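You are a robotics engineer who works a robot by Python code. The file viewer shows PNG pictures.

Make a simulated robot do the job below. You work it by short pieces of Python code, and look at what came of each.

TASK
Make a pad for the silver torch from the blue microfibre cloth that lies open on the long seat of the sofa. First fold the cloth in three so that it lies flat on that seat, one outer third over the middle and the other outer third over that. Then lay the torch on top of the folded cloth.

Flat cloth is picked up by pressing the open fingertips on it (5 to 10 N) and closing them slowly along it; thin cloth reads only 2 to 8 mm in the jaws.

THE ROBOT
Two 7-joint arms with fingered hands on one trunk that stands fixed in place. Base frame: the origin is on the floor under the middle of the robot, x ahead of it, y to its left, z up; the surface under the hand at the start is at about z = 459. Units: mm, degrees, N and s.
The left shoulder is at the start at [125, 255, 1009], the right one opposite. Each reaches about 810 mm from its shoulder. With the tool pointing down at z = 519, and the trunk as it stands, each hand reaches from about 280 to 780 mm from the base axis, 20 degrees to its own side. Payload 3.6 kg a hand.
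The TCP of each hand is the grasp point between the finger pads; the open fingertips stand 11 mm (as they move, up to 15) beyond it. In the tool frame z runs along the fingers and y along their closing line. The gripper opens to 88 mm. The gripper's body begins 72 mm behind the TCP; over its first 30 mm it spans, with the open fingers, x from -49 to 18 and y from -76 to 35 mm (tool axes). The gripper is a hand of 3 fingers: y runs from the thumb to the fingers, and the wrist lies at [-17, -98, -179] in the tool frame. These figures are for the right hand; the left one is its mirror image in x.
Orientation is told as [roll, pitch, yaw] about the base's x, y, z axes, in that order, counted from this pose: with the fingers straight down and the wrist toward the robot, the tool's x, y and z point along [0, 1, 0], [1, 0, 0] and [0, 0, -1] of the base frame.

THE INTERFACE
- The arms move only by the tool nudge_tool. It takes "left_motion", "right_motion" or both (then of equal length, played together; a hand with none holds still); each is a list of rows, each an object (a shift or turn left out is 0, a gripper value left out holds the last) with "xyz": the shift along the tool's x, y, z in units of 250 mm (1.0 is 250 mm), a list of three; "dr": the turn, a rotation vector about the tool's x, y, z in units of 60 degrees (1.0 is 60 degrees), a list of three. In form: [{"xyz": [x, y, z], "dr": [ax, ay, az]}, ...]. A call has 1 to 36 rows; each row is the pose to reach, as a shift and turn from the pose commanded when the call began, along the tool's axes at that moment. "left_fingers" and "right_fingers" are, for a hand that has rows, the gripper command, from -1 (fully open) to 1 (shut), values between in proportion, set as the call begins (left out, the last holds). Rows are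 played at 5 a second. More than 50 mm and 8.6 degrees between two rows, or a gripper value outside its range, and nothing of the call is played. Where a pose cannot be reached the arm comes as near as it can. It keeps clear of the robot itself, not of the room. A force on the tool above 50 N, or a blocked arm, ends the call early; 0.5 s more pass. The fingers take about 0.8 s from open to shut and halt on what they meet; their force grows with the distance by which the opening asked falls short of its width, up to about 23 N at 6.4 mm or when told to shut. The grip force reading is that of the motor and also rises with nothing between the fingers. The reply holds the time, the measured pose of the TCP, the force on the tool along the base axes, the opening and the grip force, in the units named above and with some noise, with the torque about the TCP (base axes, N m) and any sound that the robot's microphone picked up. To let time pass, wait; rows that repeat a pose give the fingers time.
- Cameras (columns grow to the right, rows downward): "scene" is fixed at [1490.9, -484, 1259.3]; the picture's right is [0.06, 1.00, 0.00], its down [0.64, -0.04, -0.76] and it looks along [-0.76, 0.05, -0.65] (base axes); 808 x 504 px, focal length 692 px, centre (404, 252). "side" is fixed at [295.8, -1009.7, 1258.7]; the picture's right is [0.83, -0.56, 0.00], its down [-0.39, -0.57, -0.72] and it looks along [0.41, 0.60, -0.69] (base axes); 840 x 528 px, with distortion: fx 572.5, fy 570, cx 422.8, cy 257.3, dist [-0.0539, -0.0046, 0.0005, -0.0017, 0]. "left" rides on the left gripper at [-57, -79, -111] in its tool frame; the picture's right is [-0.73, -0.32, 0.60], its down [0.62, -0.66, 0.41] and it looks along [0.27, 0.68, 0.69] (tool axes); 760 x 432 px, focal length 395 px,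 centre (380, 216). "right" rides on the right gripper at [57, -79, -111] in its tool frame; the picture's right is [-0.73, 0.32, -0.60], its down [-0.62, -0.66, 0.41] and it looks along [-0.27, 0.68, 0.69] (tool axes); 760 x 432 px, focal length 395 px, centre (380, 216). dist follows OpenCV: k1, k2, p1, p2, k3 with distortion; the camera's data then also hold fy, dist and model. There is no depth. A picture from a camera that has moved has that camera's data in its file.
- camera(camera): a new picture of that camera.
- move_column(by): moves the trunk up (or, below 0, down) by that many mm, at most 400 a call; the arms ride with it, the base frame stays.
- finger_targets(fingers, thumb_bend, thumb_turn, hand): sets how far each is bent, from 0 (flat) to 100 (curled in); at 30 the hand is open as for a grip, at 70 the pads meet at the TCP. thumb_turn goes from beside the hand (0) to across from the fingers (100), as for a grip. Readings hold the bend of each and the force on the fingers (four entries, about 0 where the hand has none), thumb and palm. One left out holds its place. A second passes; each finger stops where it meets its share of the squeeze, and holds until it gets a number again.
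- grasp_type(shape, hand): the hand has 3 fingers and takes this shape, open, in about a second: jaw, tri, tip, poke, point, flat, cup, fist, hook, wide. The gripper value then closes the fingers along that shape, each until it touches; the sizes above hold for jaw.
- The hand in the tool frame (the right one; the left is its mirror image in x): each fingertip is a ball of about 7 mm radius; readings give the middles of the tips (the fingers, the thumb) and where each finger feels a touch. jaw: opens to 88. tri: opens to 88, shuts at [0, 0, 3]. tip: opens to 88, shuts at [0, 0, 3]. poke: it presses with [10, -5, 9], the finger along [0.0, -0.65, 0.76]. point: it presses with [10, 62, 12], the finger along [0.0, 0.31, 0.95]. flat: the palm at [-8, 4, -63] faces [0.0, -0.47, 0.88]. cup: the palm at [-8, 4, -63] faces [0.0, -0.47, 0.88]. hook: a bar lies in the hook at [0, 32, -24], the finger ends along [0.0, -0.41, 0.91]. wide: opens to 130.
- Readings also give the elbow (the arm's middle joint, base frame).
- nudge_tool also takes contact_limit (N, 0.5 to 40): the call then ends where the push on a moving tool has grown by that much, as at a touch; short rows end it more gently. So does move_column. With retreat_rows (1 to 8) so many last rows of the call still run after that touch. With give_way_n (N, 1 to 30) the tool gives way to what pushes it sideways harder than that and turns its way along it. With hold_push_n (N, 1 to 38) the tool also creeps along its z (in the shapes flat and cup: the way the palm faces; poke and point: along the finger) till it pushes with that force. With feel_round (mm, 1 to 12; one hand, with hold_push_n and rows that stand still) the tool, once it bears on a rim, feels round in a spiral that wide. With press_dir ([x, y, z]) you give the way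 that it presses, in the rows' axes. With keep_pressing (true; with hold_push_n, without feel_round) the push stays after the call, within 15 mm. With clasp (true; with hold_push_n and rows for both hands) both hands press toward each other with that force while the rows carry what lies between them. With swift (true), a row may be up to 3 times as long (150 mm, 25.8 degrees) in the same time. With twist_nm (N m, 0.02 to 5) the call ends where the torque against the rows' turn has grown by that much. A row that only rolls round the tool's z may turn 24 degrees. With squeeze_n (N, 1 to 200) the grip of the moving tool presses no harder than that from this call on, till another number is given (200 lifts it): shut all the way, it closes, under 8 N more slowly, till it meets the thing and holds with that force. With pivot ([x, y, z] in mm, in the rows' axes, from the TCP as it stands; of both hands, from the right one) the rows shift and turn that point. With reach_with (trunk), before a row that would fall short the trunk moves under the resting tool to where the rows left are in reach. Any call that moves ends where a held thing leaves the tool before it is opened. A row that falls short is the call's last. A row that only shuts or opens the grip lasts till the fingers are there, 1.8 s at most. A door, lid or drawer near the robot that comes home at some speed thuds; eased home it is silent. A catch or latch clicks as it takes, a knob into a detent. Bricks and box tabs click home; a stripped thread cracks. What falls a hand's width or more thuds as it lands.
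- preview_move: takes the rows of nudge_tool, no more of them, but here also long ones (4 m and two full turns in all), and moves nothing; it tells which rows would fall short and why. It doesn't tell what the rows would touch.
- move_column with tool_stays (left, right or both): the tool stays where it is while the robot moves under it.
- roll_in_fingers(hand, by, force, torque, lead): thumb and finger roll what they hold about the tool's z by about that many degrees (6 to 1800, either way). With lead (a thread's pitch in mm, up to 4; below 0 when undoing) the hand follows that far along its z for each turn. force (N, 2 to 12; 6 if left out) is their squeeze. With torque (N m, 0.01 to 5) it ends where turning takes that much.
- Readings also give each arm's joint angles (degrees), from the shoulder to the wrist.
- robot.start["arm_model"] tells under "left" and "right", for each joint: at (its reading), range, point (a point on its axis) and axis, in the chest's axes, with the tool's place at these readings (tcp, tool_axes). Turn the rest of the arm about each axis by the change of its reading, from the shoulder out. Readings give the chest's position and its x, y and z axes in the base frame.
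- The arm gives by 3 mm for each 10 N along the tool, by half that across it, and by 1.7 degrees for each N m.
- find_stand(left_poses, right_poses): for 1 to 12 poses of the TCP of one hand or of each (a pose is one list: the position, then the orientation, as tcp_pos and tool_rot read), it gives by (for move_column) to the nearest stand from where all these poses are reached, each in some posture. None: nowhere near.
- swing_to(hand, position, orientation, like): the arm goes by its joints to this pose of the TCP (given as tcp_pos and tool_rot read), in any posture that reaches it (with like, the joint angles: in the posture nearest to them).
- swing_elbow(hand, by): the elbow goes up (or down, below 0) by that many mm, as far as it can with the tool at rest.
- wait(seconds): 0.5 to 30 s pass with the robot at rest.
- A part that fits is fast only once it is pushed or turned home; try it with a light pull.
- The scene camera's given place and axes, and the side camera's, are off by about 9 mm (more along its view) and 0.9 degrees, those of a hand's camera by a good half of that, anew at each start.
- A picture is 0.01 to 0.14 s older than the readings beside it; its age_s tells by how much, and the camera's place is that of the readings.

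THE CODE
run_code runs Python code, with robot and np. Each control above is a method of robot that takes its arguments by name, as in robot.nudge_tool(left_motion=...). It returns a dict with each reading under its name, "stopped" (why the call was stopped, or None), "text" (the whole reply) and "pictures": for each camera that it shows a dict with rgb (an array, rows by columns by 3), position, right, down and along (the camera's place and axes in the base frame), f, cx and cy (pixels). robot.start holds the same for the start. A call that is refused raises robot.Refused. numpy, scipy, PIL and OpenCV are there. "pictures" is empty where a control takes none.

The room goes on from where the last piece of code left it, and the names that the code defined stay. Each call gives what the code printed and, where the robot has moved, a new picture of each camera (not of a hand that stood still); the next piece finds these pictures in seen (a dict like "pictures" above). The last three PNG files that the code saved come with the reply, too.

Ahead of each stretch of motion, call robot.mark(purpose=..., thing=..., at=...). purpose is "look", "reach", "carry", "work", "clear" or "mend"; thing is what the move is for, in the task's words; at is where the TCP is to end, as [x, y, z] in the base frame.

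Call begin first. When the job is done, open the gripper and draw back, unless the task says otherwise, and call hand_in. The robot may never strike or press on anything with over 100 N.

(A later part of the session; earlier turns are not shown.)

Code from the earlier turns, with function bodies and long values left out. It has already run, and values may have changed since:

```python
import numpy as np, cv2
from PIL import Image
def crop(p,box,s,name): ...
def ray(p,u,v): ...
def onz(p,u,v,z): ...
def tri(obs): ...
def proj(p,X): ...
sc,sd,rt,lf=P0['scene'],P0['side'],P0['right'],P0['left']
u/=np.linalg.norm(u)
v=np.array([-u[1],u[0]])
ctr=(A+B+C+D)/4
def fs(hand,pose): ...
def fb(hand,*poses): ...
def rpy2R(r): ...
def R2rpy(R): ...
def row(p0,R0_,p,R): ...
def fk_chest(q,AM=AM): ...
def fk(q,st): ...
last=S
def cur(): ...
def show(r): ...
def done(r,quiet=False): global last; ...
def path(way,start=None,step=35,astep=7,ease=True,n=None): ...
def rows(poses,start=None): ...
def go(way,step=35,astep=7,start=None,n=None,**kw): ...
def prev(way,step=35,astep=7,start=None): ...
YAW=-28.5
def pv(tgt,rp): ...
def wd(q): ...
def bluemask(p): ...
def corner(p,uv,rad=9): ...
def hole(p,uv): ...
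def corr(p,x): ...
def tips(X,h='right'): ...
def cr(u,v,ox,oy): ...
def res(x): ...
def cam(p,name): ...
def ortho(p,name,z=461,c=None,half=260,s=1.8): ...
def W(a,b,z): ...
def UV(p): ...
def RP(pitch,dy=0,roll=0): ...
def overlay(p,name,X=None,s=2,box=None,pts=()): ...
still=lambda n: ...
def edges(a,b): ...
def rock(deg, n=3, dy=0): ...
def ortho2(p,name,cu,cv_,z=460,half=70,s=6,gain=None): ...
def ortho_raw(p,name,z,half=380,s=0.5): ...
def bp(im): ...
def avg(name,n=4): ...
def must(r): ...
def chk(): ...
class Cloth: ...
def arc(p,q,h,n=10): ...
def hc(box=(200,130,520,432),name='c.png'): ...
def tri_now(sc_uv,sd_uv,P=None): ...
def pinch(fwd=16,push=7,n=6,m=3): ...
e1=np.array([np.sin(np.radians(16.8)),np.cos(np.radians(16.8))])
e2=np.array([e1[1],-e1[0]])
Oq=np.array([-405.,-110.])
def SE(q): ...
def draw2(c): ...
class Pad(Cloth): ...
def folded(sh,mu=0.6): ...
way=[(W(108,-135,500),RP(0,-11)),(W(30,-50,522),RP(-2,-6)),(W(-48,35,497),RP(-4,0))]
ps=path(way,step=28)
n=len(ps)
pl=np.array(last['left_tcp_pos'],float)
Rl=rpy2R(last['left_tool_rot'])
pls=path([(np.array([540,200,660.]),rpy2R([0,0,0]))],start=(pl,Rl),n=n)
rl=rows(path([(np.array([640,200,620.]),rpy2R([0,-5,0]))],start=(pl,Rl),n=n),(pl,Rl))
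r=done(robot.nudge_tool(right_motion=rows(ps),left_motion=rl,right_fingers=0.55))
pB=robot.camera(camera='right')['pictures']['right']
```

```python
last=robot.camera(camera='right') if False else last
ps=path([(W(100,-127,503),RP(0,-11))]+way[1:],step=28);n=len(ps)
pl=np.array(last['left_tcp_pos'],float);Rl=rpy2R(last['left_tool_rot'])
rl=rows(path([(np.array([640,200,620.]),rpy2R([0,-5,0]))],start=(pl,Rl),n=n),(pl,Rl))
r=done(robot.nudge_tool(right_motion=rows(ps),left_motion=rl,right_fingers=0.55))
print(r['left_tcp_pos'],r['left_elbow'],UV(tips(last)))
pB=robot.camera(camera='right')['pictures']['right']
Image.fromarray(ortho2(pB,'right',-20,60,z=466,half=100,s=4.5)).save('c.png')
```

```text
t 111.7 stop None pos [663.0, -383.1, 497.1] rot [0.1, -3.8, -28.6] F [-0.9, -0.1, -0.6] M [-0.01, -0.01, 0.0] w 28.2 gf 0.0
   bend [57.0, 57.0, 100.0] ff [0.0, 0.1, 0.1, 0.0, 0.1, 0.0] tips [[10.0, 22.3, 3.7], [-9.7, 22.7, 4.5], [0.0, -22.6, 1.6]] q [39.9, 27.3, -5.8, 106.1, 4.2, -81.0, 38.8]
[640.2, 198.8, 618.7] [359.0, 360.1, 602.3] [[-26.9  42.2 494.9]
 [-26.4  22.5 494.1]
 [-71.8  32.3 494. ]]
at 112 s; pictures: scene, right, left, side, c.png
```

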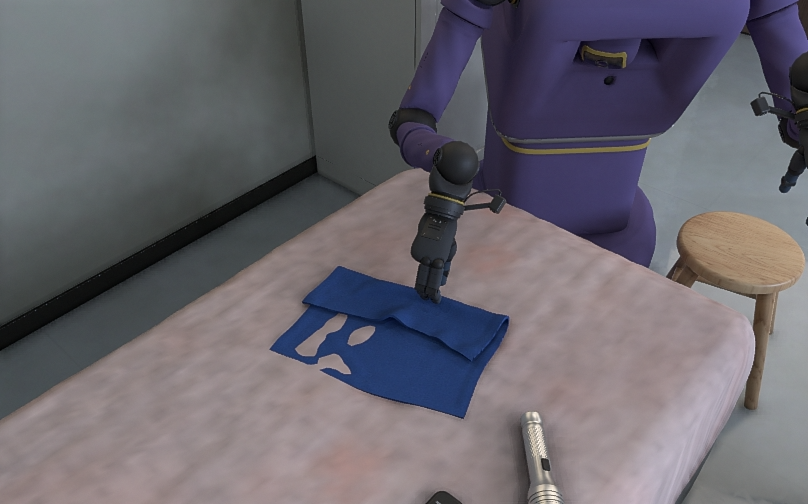

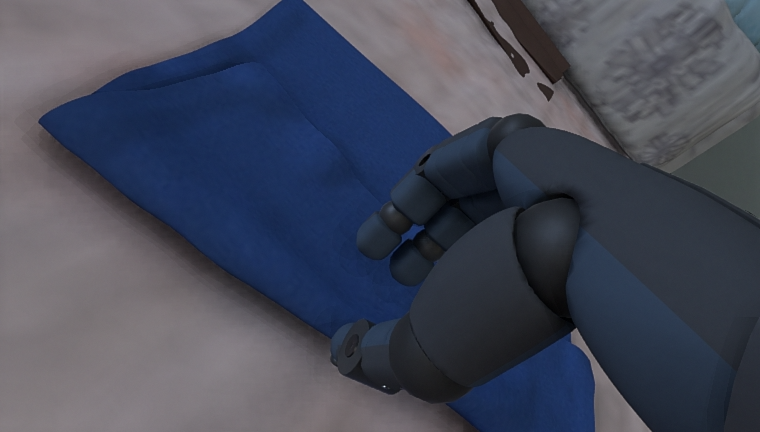

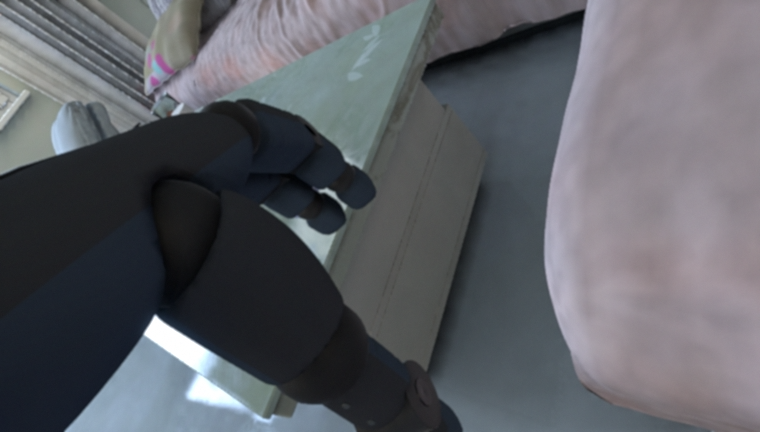

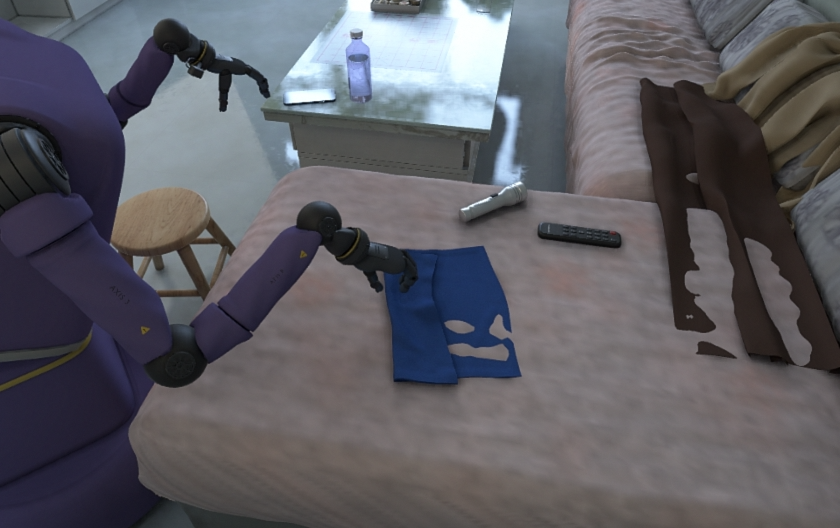

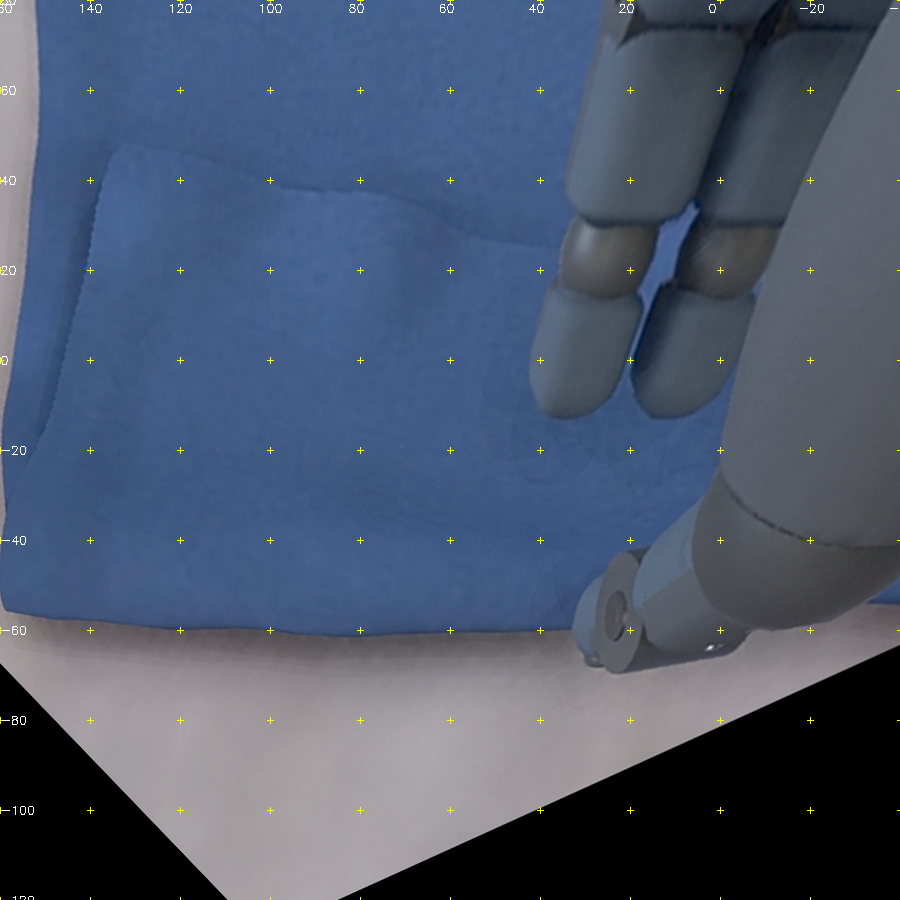

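```python
robot.mark(purpose='work',thing='grip the fold of the cloth',at=list(W(-36,34,475)))
ps=path([(W(-48,34,481),RP(-3)),(W(-48,34,476),RP(-3))],n=4);ps+=[ps[-1]]*2
r=done(robot.nudge_tool(right_motion=rows(ps),hold_push_n=4))
print(UV(tips(last)),r.get('right_touch'))
r=pinch(fwd=15,push=4,n=6,m=7)
pB=hc((100,100,520,432))
```

```text
t 113.2 stop None pos [665.8, -383.4, 471.8] rot [-0.1, -3.4, -28.7] F [-0.8, -0.1, 6.0] M [0.01, 0.06, -0.03] w 29.2 gf 0.1
   bend [57.0, 57.0, 100.0] ff [0.0, 0.0, 0.1, 0.1, 3.7, 0.1] tips [[9.3, 22.2, 2.9], [-10.7, 21.4, 2.6], [0.3, -23.2, 2.4]] q [39.4, 26.2, -6.6, 102.3, 3.0, -77.3, 39.1]
[[-24.4  42.5 470.2]
 [-25.3  22.5 470.5]
 [-69.8  33.7 468. ]] [None, None, [5.0, -26.4, 11.7]]
t 116.0 stop None pos [681.1, -390.3, 474.1] rot [-0.1, -3.4, -28.7] F [-0.7, -0.5, 2.8] M [0.0, -0.03, -0.01] w 0.2 gf 23.0
   bend [70.0, 70.0, 100.0] ff [0.0, 0.1, 0.1, 0.1, 0.0, 0.1] tips [[10.4, 6.6, 3.7], [-10.0, 6.2, 3.7], [0.8, -9.7, 2.9]] q [41.9, 26.3, -6.7, 99.1, 3.6, -76.2, 38.1]
[[-23.2  44.9 470.8]
 [-23.7  24.5 470.8]
 [-39.5  35.4 470.6]] None
at 116 s; pictures: scene, right, side, c.png
```

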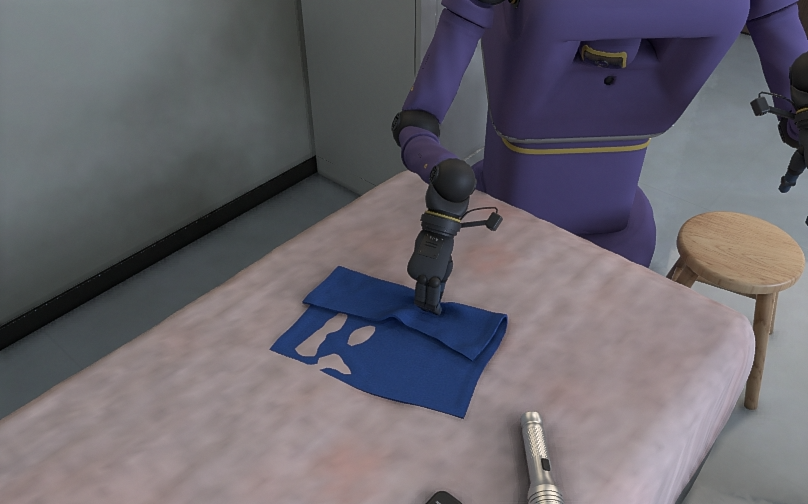

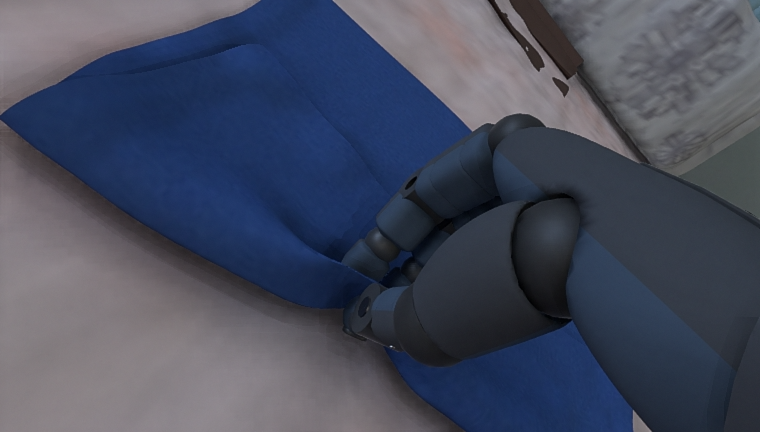

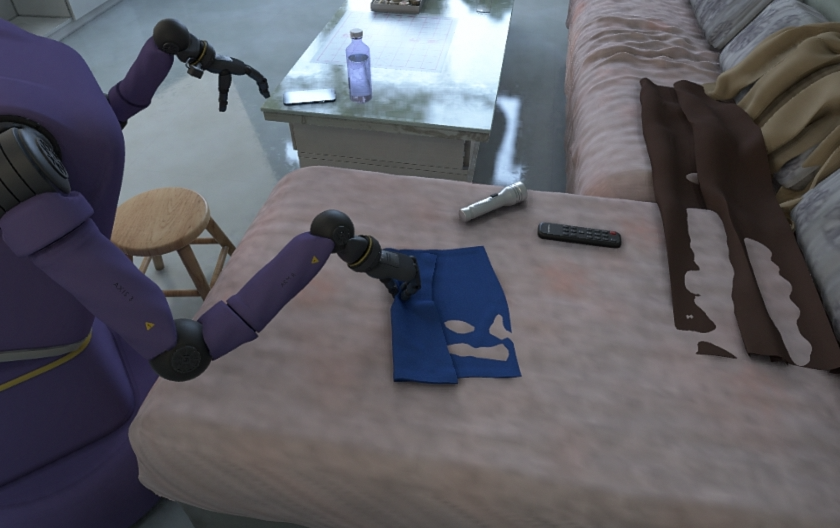

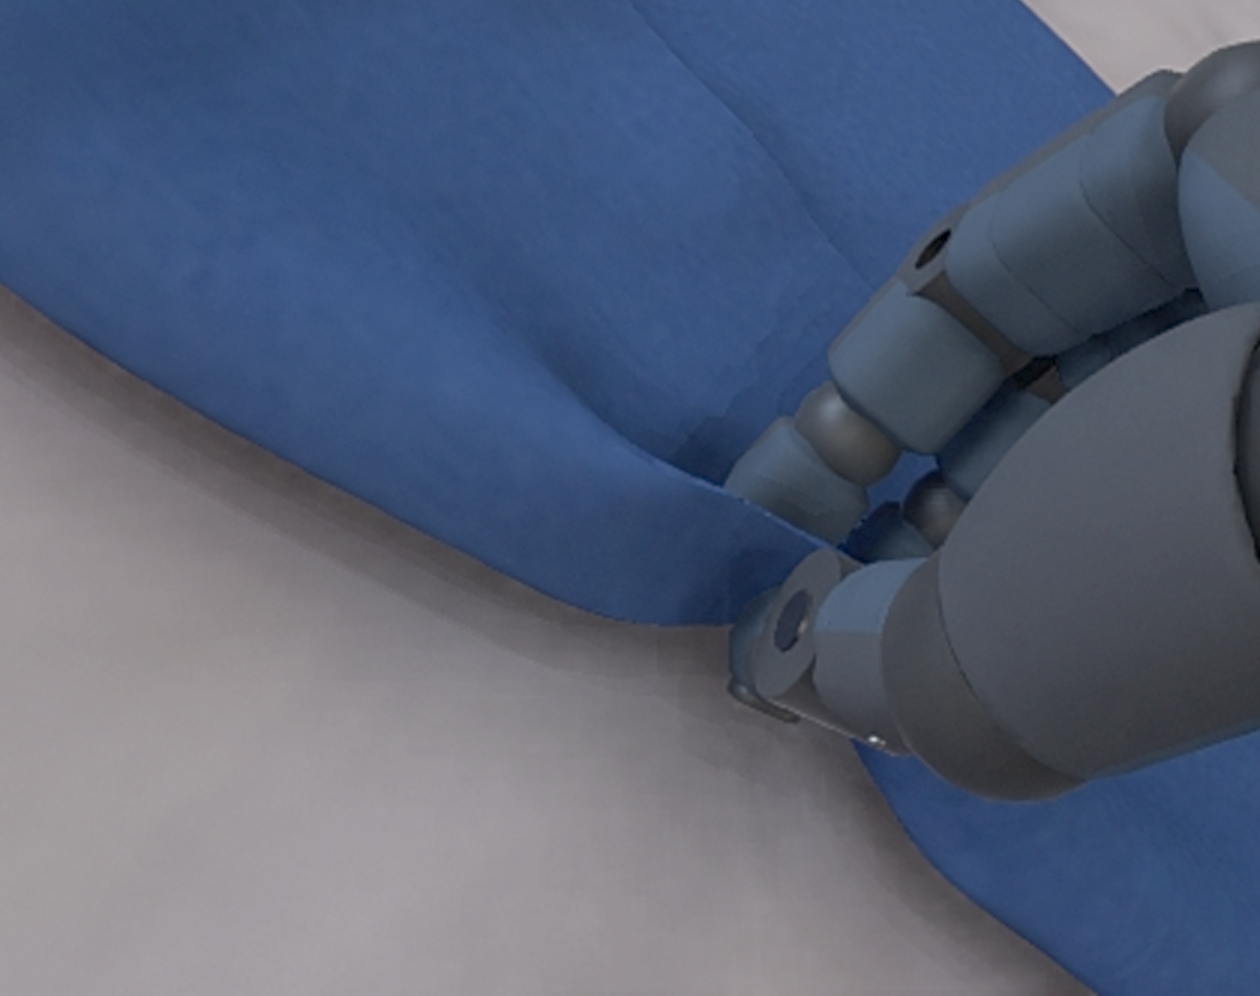

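```python
robot.mark(purpose='carry',thing='cloth, drawn nearer by its fold',at=list(W(-218,180,482)))
way=[(W(-42,40,483),RP(-6)),(W(-135,100,483),RP(-8,4))]
prev(way+[(W(-222,182,483),RP(-8,10))])
r=go(way,step=12,astep=3)
def big(P=None,c=None):
    P=P or {k:robot.camera(camera=k)['pictures'][k] for k in ['scene','side']}
    for k,nm in [('side','a.png'),('scene','b.png')]:
        cc=ctr+c[0]*u+c[1]*v if c is not None else ctr
        n=900;half=250 if c is not None else 300;s=n/2/half;aa=half-(np.arange(n)+.5)/s
        U,Wv=np.meshgrid(aa,aa,indexing='ij');XY=cc+U[...,None]*u+Wv[...,None]*v
        q=proj(cam(P[k],k),np.c_[XY.reshape(-1,2),np.full(n*n,461.)]).reshape(n,n,2).astype(np.float32)
        im=cv2.remap(P[k]['rgb'],q[...,0],q[...,1],cv2.INTER_CUBIC);im=(255*(im/255.)**0.7).astype(np.uint8)
        c0=c if c is not None else (0,0);px=lambda g,h:(int((half-(h-c0[1]))*s),int((half-(g-c0[0]))*s))
        for g in range(-500,501,50):
            for h in range(-500,501,50): cv2.drawMarker(im,px(g,h),(255,255,0),cv2.MARKER_CROSS,7,1)
            cv2.putText(im,str(g),(px(0,g)[0]-12,12),0,0.4,(255,255,255),1);cv2.putText(im,str(g),(0,px(g,0)[1]+4),0,0.4,(255,255,255),1)
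        cv2.line(im,px(*(Oq+e1*20+e2*247)),px(*(Oq+e1*620+e2*(247+0.44*600))),(0,255,0),1)
        Image.fromarray(im).save(nm)
    return P
big(c=(-50,80));
```

```text
every row is in reach
right fingertips at the last pose, as now bent (base frame): [[589.0, -162.0, 478.0], [583.0, -181.0, 478.0], [571.0, -166.0, 477.0]]
t 118.8 stop None pos [619.3, -283.3, 482.9] rot [-0.1, -7.6, -24.3] F [0.6, 0.0, -1.0] M [-0.01, 0.0, -0.01] w 0.2 gf 23.5
   bend [70.0, 70.0, 100.0] ff [0.1, 0.0, 0.1, 0.0, 0.1, 0.0] tips [[10.4, 6.6, 3.7], [-10.0, 6.2, 3.7], [-0.7, -8.9, 2.3]] q [31.6, 19.4, -15.2, 118.1, -10.7, -82.6, 43.3]
at 119 s; pictures: scene, right, side, a.png, b.png
```

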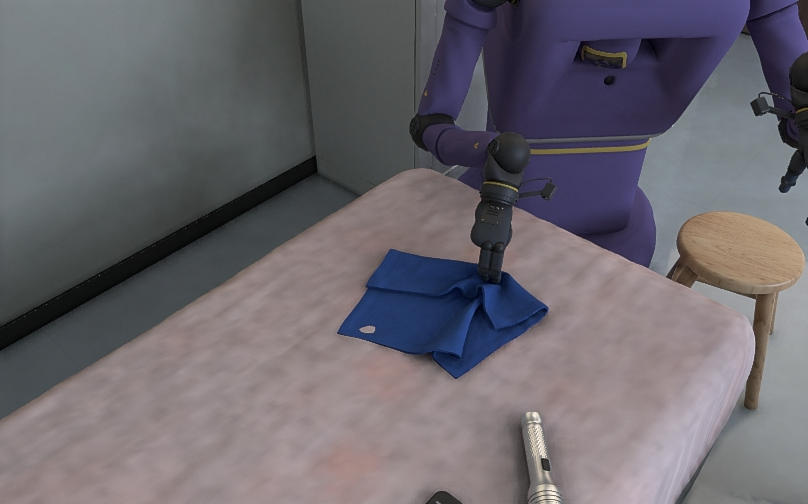

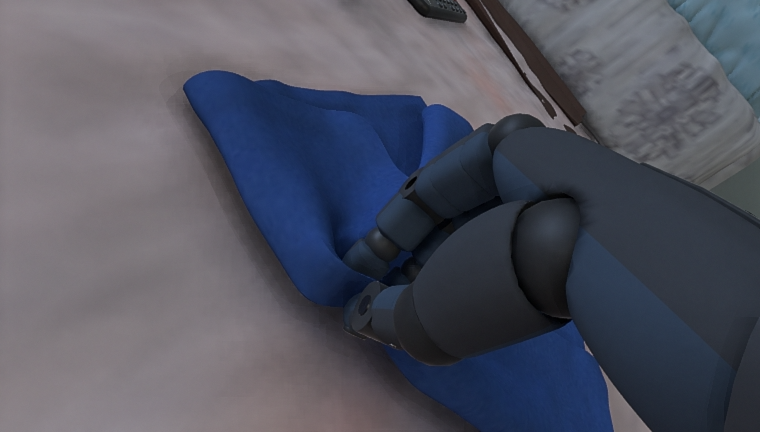

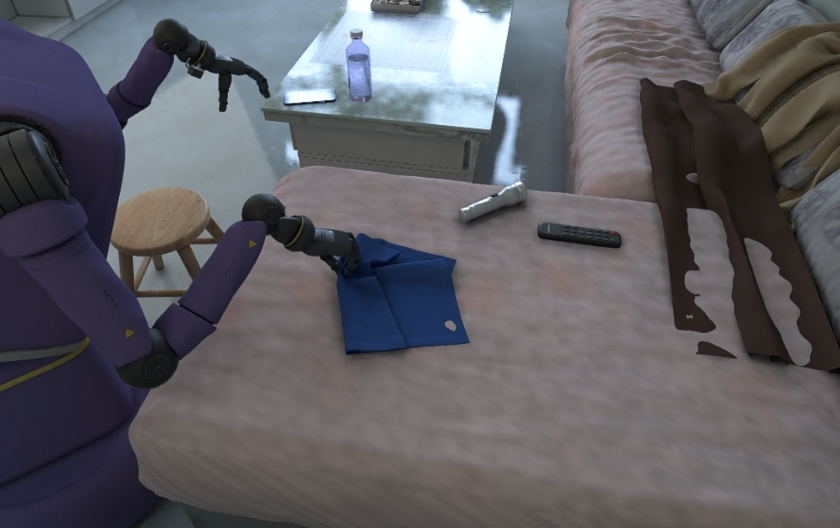

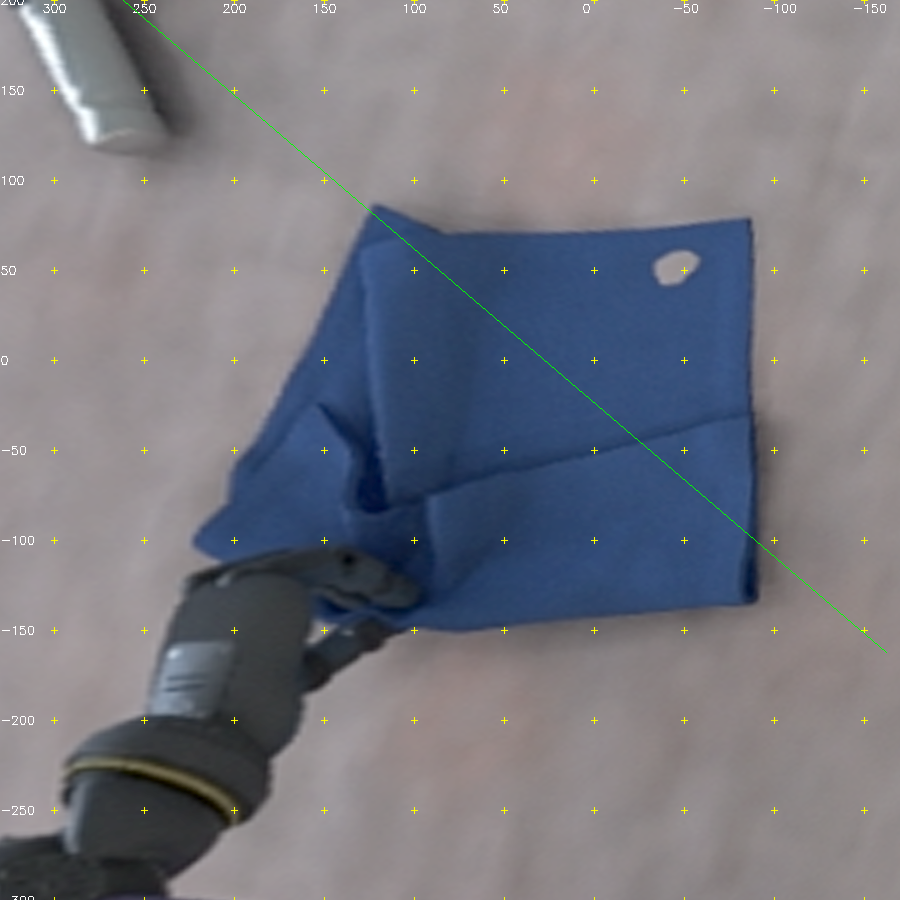

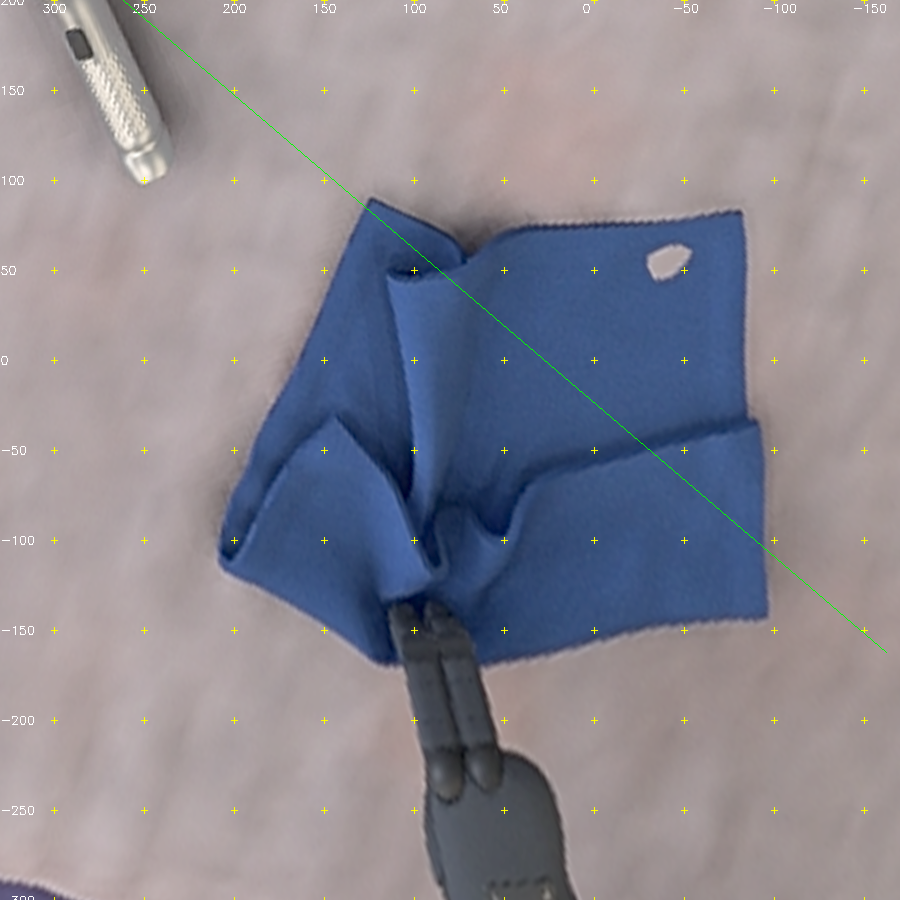

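```python
def WS(a1,a2,z): q=Oq+a1*e1+a2*e2;return W(q[0],q[1],z)
def curh(h): return np.array(last[h+'_tcp_pos'],float),rpy2R(last[h+'_tool_rot'])
def pvh(h,way,n=None):
    st=curh(h);rr=rows(path(way,start=st,n=n,step=40,astep=8),st)
    return robot.preview_move(**{h+'_motion':rr})['text'].split('\n')[0][:220]
SY=YAW-16.8
print('right F_R',pvh('right',[(WS(120,200,500),rpy2R([0,-3,-28])),(WS(205,85,482),rpy2R([0,-5,SY]))]))
print('right F_R yaw-28',pvh('right',[(WS(120,200,500),rpy2R([0,-3,-28])),(WS(205,85,482),rpy2R([0,-5,-30]))]))
print('D put',pvh('right',[(WS(240,240,500),rpy2R([0,0,-60])),(WS(205,105,485),rpy2R([0,-12,0]))]))
print('C pinch',pvh('right',[(WS(470,257,470),rpy2R([0,0,0]))]))
print('C put',pvh('right',[(WS(470,257,470),rpy2R([0,0,0])),(WS(470,105,485),rpy2R([0,-12,-90]))]))
for q in [(-113,181),(-135,200),(-150,215)]:
    print('left',q,W(*q,472),pvh('left',[(W(q[0]-30,q[1]+130,560),rpy2R([0,-4,-45])),(W(*q,472),rpy2R([0,-4,-55]))]))
```

```text
right F_R every row is in reach
right F_R yaw-28 every row is in reach
D put every row is in reach
C pinch every row is in reach
C put every row is in reach
left (-113, 181) [ 678. -222.  472.] left hand would fall short: row 13, 14 (row 13: joint 2 at its end (1 is at the shoulder); short by 5.0 mm and 0.0 degrees; no clear posture reaches the last pose from here; with reach_with the robot looks for a place fr
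left (-135, 200) [ 667.8 -194.8  472. ] every row is in reach
left (-150, 215) [ 661.7 -174.5  472. ] every row is in reach
at 119 s; pictures: scene, side
```

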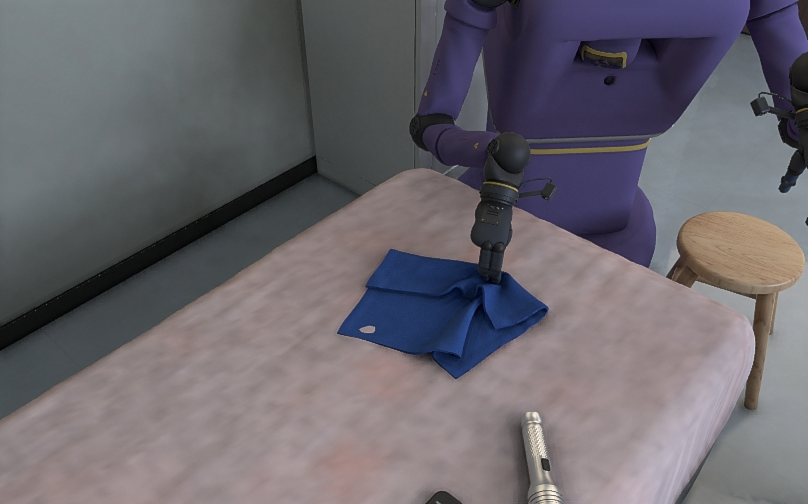

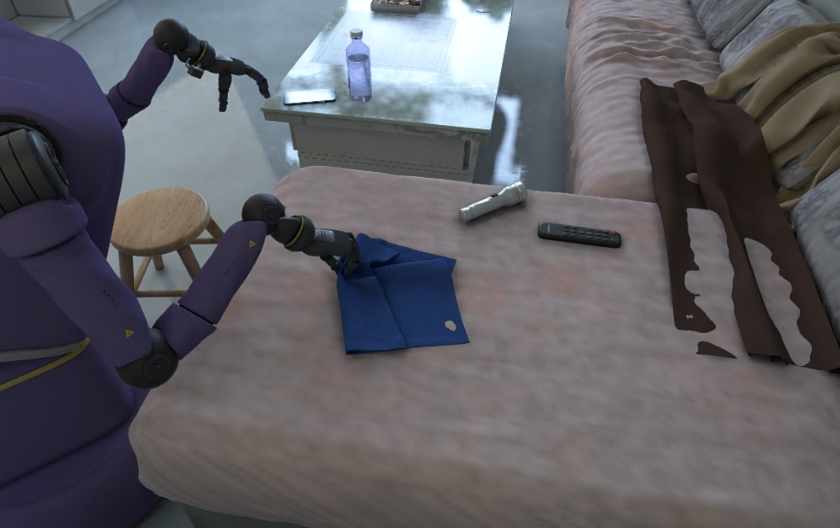

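```python
r=go([(W(-168,128,480),RP(-5,4))],step=11)
robot.mark(purpose='reach',thing='right end of the fold',at=list(W(-160,-35,500)))
p,R=cur()
ps=[(p,R),(p+[0,0,2],R)]
ps+=path([(W(-172,124,510),RP(-4,4)),(W(-172,60,528),RP(-4,3)),(W(-165,-20,515),RP(-3,0))],start=ps[-1],step=26)
r=done(robot.nudge_tool(right_motion=rows(ps),right_fingers=0.53))
print(r['right_elbow'])
big(c=(-80,100));
```

```text
t 120.3 stop None pos [604.6, -243.2, 479.0] rot [-0.1, -5.4, -24.4] F [0.5, -1.4, 1.2] M [0.0, -0.02, -0.03] w 0.2 gf 22.7
   bend [70.0, 70.0, 100.0] ff [0.1, 0.0, 0.0, 0.0, 0.0, 0.0] tips [[10.4, 6.6, 3.7], [-10.0, 6.2, 3.7], [-0.7, -8.9, 2.3]] q [31.6, 15.7, -20.0, 119.6, -14.7, -87.2, 45.4]
t 123.7 stop None pos [535.9, -373.9, 512.8] rot [0.1, -3.1, -28.3] F [-0.4, -0.8, 0.3] M [0.0, -0.02, -0.01] w 32.0 gf 0.0
   bend [57.0, 54.0, 100.0] ff [0.0, 0.1, 0.0, 0.1, 0.1, 0.1] tips [[11.0, 22.3, 3.2], [-9.6, 22.8, 3.2], [0.7, -24.0, 2.1]] q [16.7, 27.1, 5.2, 133.3, 4.6, -88.1, 38.6]
[175.6, -398.5, 572.7]
at 124 s; pictures: scene, right, side, a.png, b.png
```

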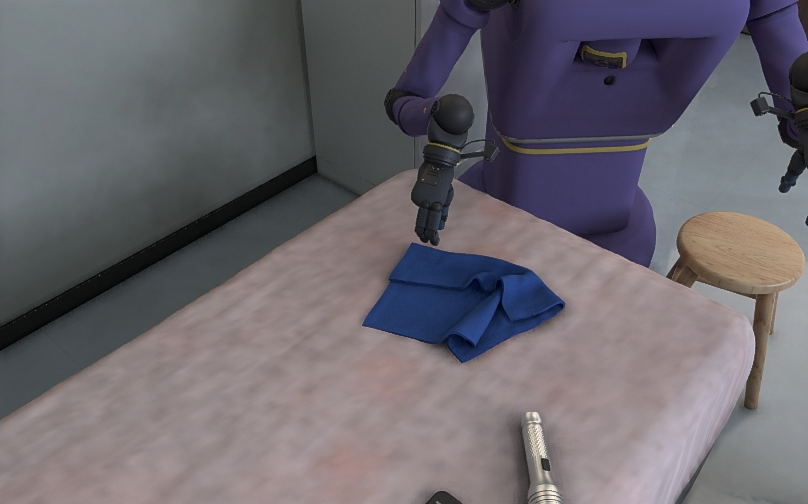

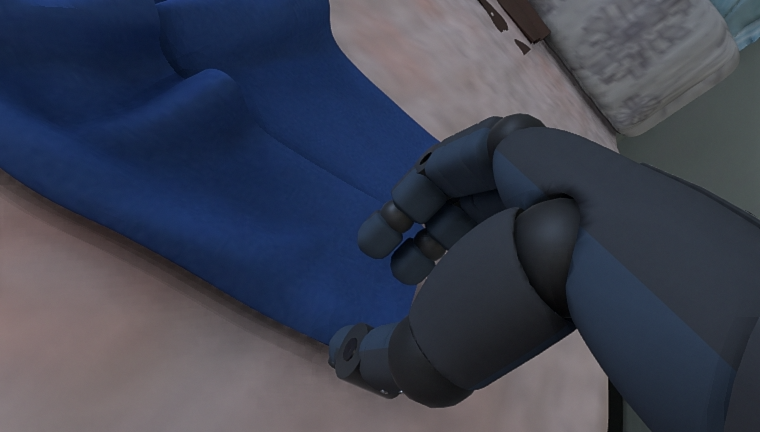

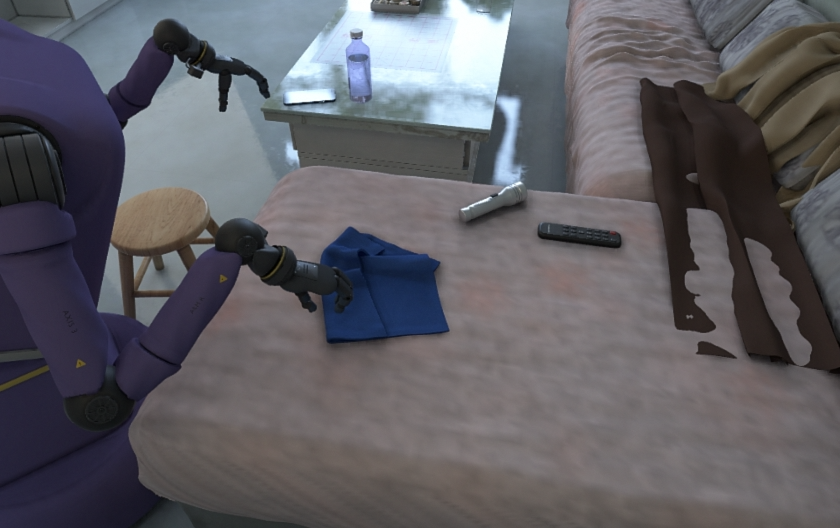

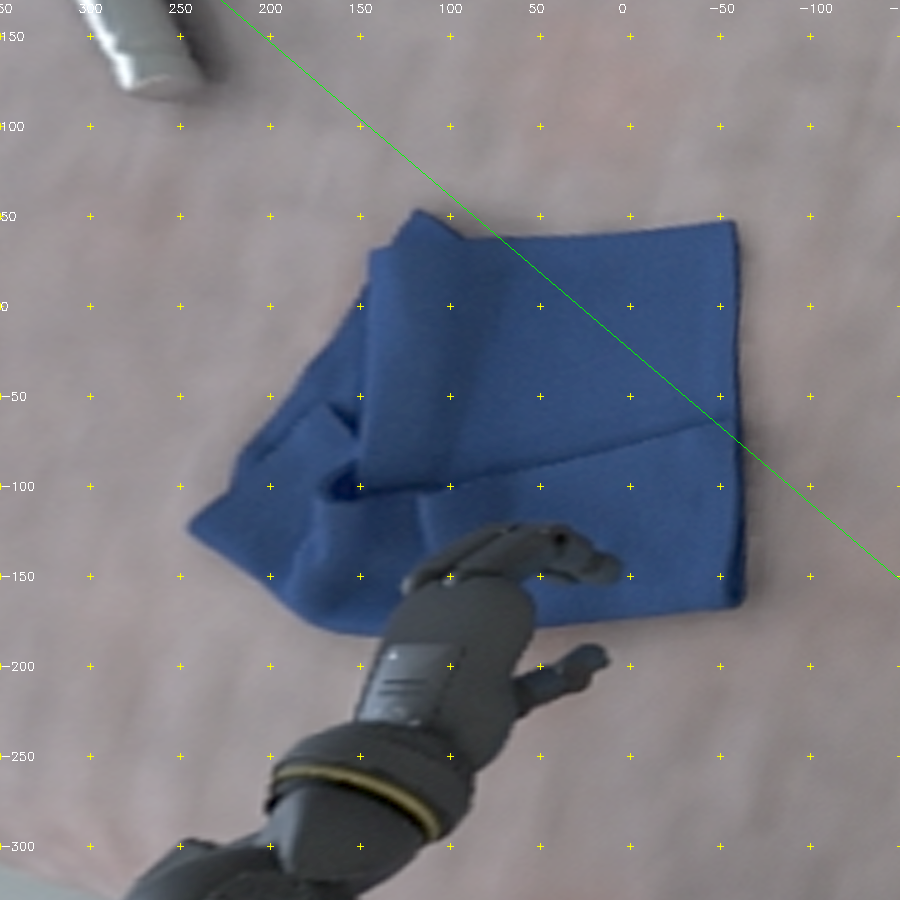

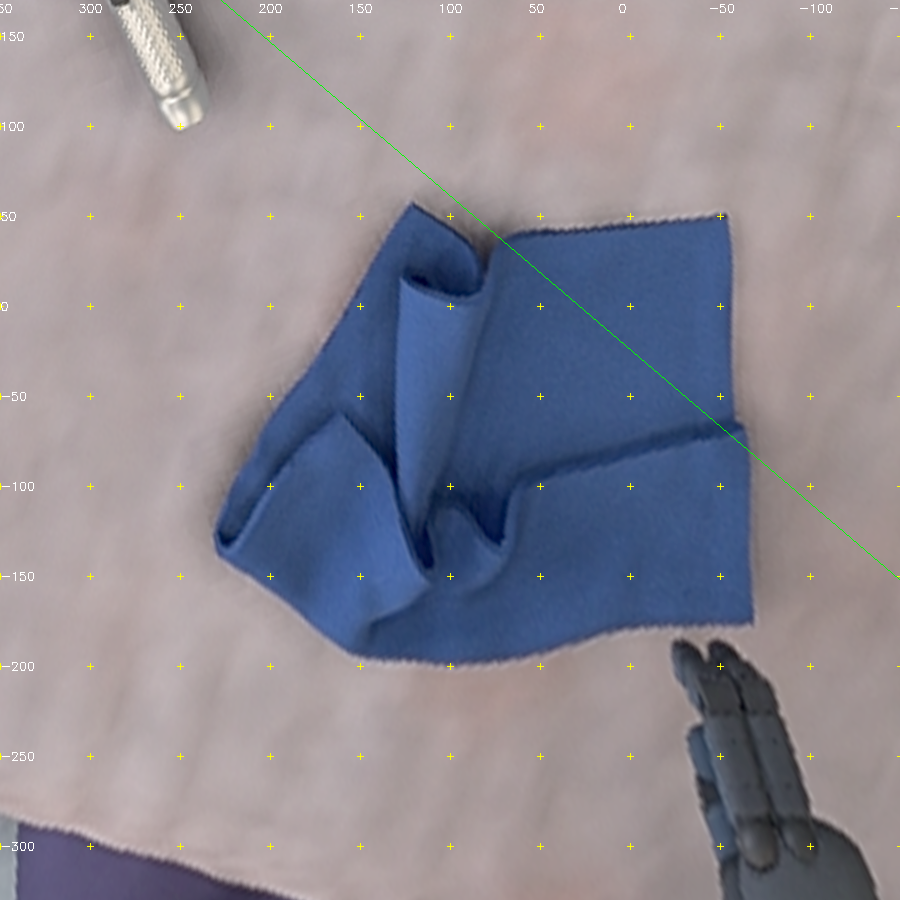

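```python
def both(wr,wl,step=35,astep=7,n=None,tail=0,preview=False,**kw):
    sr,sl=curh('right'),curh('left')
    n=n or max(len(path(wr,sr,step,astep)),len(path(wl,sl,step,astep)))
    pr,pl_=path(wr,sr,n=n),path(wl,sl,n=n);pr+=[pr[-1]]*tail;pl_+=[pl_[-1]]*tail
    if preview: return print(robot.preview_move(right_motion=rows(pr,sr),left_motion=rows(pl_,sl))['text'].split('\n')[0][:300])
    r=done(robot.nudge_tool(right_motion=rows(pr,sr),left_motion=rows(pl_,sl),**kw));showl(r);return r
def showl(r):
    print(' L pos',r['left_tcp_pos'],r['left_tool_rot'],'F',r['left_wrist_force'],'w',r['left_gripper_width'],'gf',r['left_grip_force'],'ff',r['left_finger forces'],'tips',r['left_fingertips'],'q',r['left_joint angles'],'el',r['left_elbow'])
    print(' R tips',UV(tips(r)).round(0).tolist(),' L tips',UV(tips(r,'left')).round(0).tolist())
robot.mark(purpose='reach',thing='both ends of the fold',at=list(W(-132,202,476)))
wr=[(W(-161,-36,494),RP(-3,3))]
wl=[(np.array([655,-40,570.]),rpy2R([0,-4,-38])),(W(-133,203,496),RP(-4,-33))]
both(wr+[(W(-150,-36,470),RP(-3,3))],wl+[(W(-122,196,470),RP(-4,-33))],preview=True)
both(wr,wl,left_fingers=0.34)
pB=robot.camera(camera='right')['pictures']['right'];pL=robot.camera(camera='left')['pictures']['left']
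Image.fromarray(ortho2(pB,'right',-140,-20,z=465,half=70,s=5)).save('a.png')
Image.fromarray(ortho2(pL,'left',-120,190,z=467,half=70,s=5)).save('b.png')
```

```text
every row is in reach
t 127.7 stop None pos [530.9, -387.7, 494.7] rot [0.1, -2.6, -25.8] F [-0.1, -0.6, -0.9] M [0.01, 0.0, 0.0] w 32.0 gf 0.0
   bend [57.0, 54.0, 100.0] ff [0.1, 0.1, 0.0, 0.1, 0.0, 0.0] tips [[11.0, 22.3, 3.2], [-9.6, 22.8, 3.2], [0.7, -24.0, 2.1]] q [12.6, 28.4, 8.0, 130.6, 8.0, -81.4, 36.3]
 L pos [672.9, -192.0, 498.9] [0.1, -4.2, -61.4] F [0.2, 0.1, -0.1] w 27.8 gf 0.1 ff [0.1, 0.0, 0.0, 0.0, 0.1, 0.0] tips [[-9.6, 21.9, 4.0], [9.7, 22.1, 4.3], [-0.1, -21.4, 1.7]] q [89.6, -15.8, -75.8, 44.4, 58.0, -43.5, -4.5] el [460.1, 142.4, 715.7]
 R tips [[-141.0, -23.0, 493.0], [-140.0, -43.0, 493.0], [-187.0, -35.0, 492.0]]  L tips [[-118.0, 185.0, 496.0], [-108.0, 201.0, 496.0], [-150.0, 216.0, 496.0]]
at 128 s; pictures: scene, right, left, side, a.png, b.png
```

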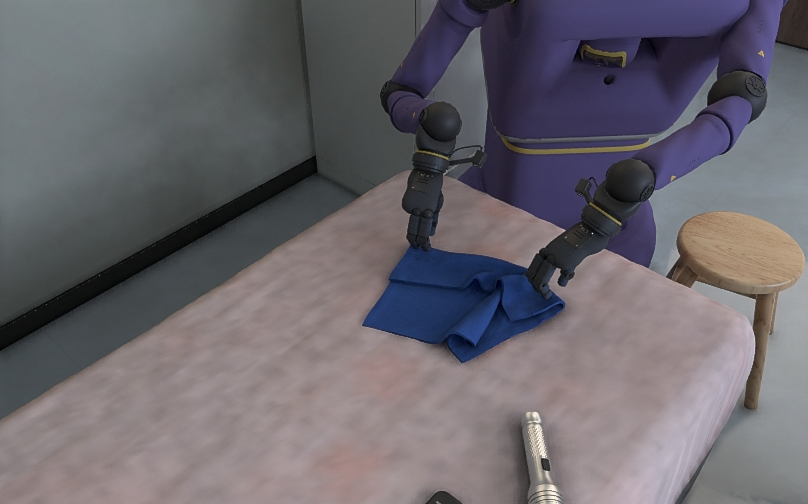

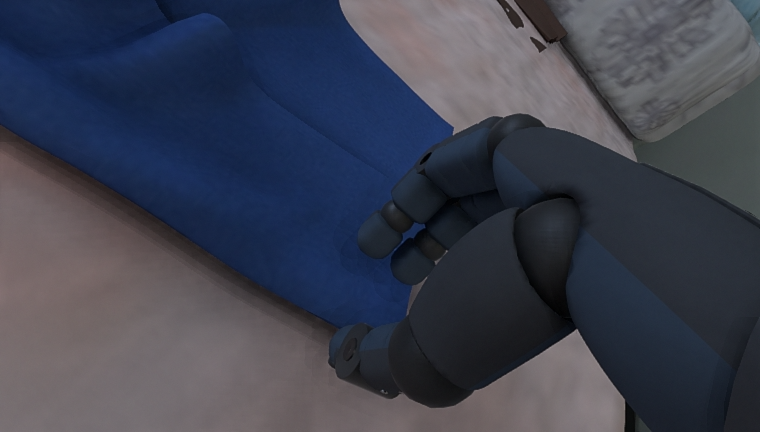

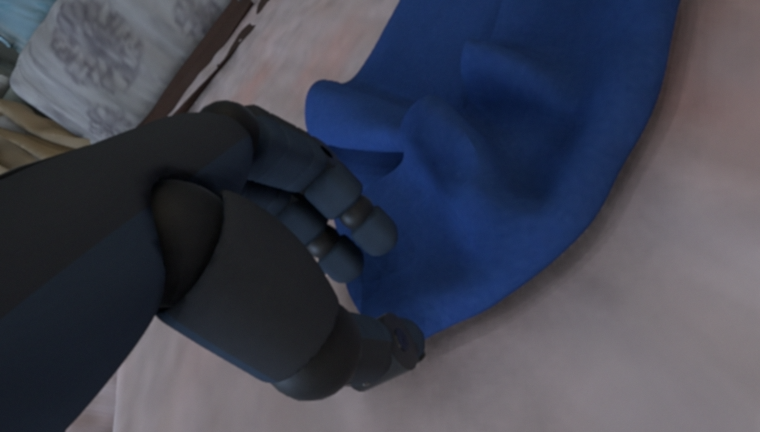

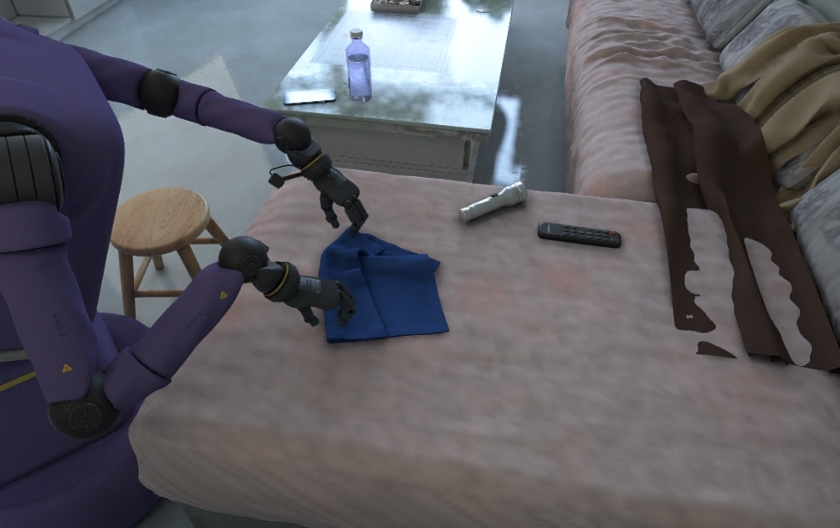

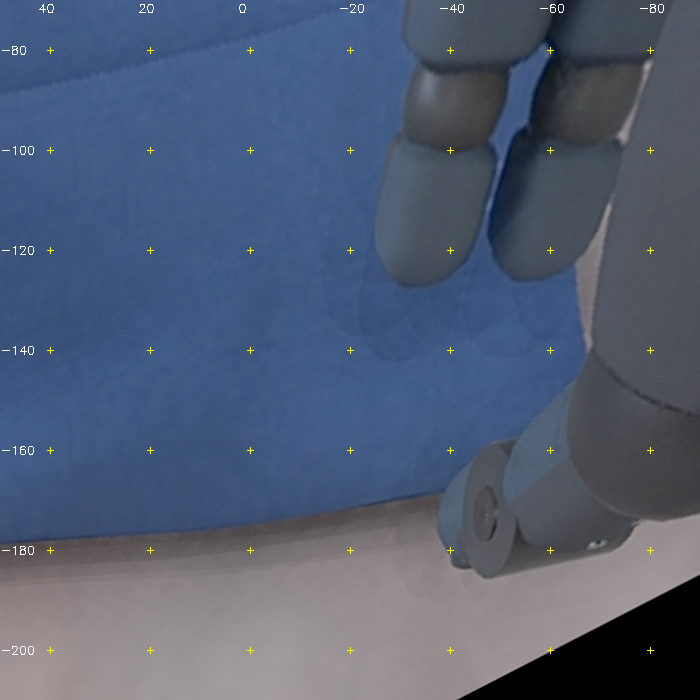

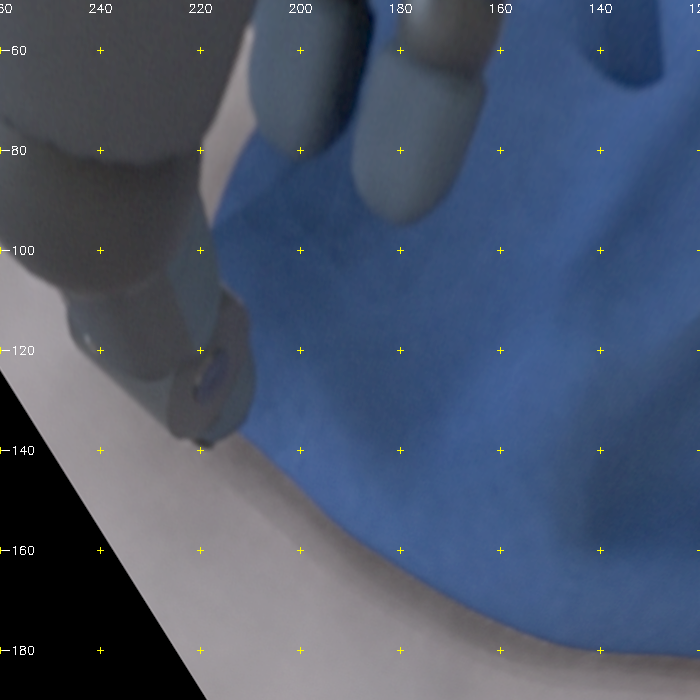

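```python
robot.mark(purpose='work',thing='grip both ends of the fold',at=list(W(-123,197,474)))
r=both([(W(-159,-36,480),RP(-3,3)),(W(-159,-36,474),RP(-3,3))],[(W(-133,203,481),RP(-4,-35)),(W(-133,203,475),RP(-4,-35))],n=4,tail=2,hold_push_n=4)
def fr(fwd,n=6,m=7):
    rr=[{'xyz':[0,fwd*(i+1)/n/250,0],'dr':[0,0,0]} for i in range(n)];return rr+[rr[-1]]*m
if not r['stopped']:
    r=done(robot.nudge_tool(right_motion=fr(15),left_motion=fr(11),right_fingers=1,left_fingers=1,hold_push_n=4));showl(r)
pB=robot.camera(camera='right')['pictures']['right'];pL=robot.camera(camera='left')['pictures']['left']
overlay(pB,'right',s=3,box=(200,150,520,432)).save('a.png');overlay(pL,'left',s=3,box=(240,150,560,432)).save('b.png')
```

```text
t 129.4 stop None pos [534.3, -392.1, 472.0] rot [-0.2, -3.8, -25.4] F [-1.9, -0.2, 6.3] M [-0.05, -0.14, -0.06] w 30.8 gf 0.1
   bend [57.0, 54.0, 100.0] ff [0.1, 0.0, 0.0, 0.0, 0.0, 0.0] tips [[11.0, 22.3, 3.2], [-9.6, 22.8, 3.2], [0.7, -24.0, 2.1]] q [11.6, 27.4, 6.8, 126.6, 5.7, -75.4, 36.0]
 L pos [671.3, -194.7, 473.3] [-0.1, -4.3, -63.2] F [0.2, 1.8, 6.9] w 29.8 gf 0.1 ff [0.0, 0.0, 0.0, 0.0, 2.7, 0.0] tips [[-10.3, 21.2, 2.6], [9.8, 21.0, 3.8], [0.1, -23.3, 2.7]] q [87.5, -19.1, -74.4, 35.8, 61.8, -40.0, -14.3] el [450.3, 128.2, 711.5]
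 R tips [[-136.0, -25.0, 470.0], [-135.0, -45.0, 470.0], [-182.0, -38.0, 468.0]]  L tips [[-120.0, 181.0, 472.0], [-109.0, 198.0, 471.0], [-151.0, 215.0, 469.0]]
t 132.3 stop None pos [549.1, -398.4, 474.2] rot [-0.2, -3.4, -25.4] F [-0.7, 1.3, 3.3] M [0.02, -0.02, 0.05] w 1.9 gf 22.5
   bend [67.0, 70.0, 100.0] ff [0.1, 0.0, 0.0, 0.0, 0.0, 0.0] tips [[9.7, 11.2, 3.0], [-10.0, 10.7, 2.6], [0.1, -5.1, 2.7]] q [14.4, 28.1, 6.7, 124.3, 7.2, -75.9, 35.2]
 L pos [676.8, -205.3, 476.1] [0.0, -4.3, -63.3] F [-0.3, -0.4, 3.8] w 0.0 gf 22.9 ff [0.0, 0.1, 0.0, 0.0, 0.0, 0.0] tips [[-9.7, 7.0, 5.7], [10.2, 6.3, 5.4], [-0.1, -9.1, 2.7]] q [88.9, -24.1, -72.2, 26.8, 64.9, -38.9, -20.3] el [440.7, 100.9, 725.5]
 R tips [[-131.0, -25.0, 472.0], [-131.0, -45.0, 472.0], [-147.0, -36.0, 471.0]]  L tips [[-122.0, 183.0, 471.0], [-111.0, 200.0, 471.0], [-129.0, 200.0, 473.0]]
at 132 s; pictures: scene, right, left, side, a.png, b.png
```

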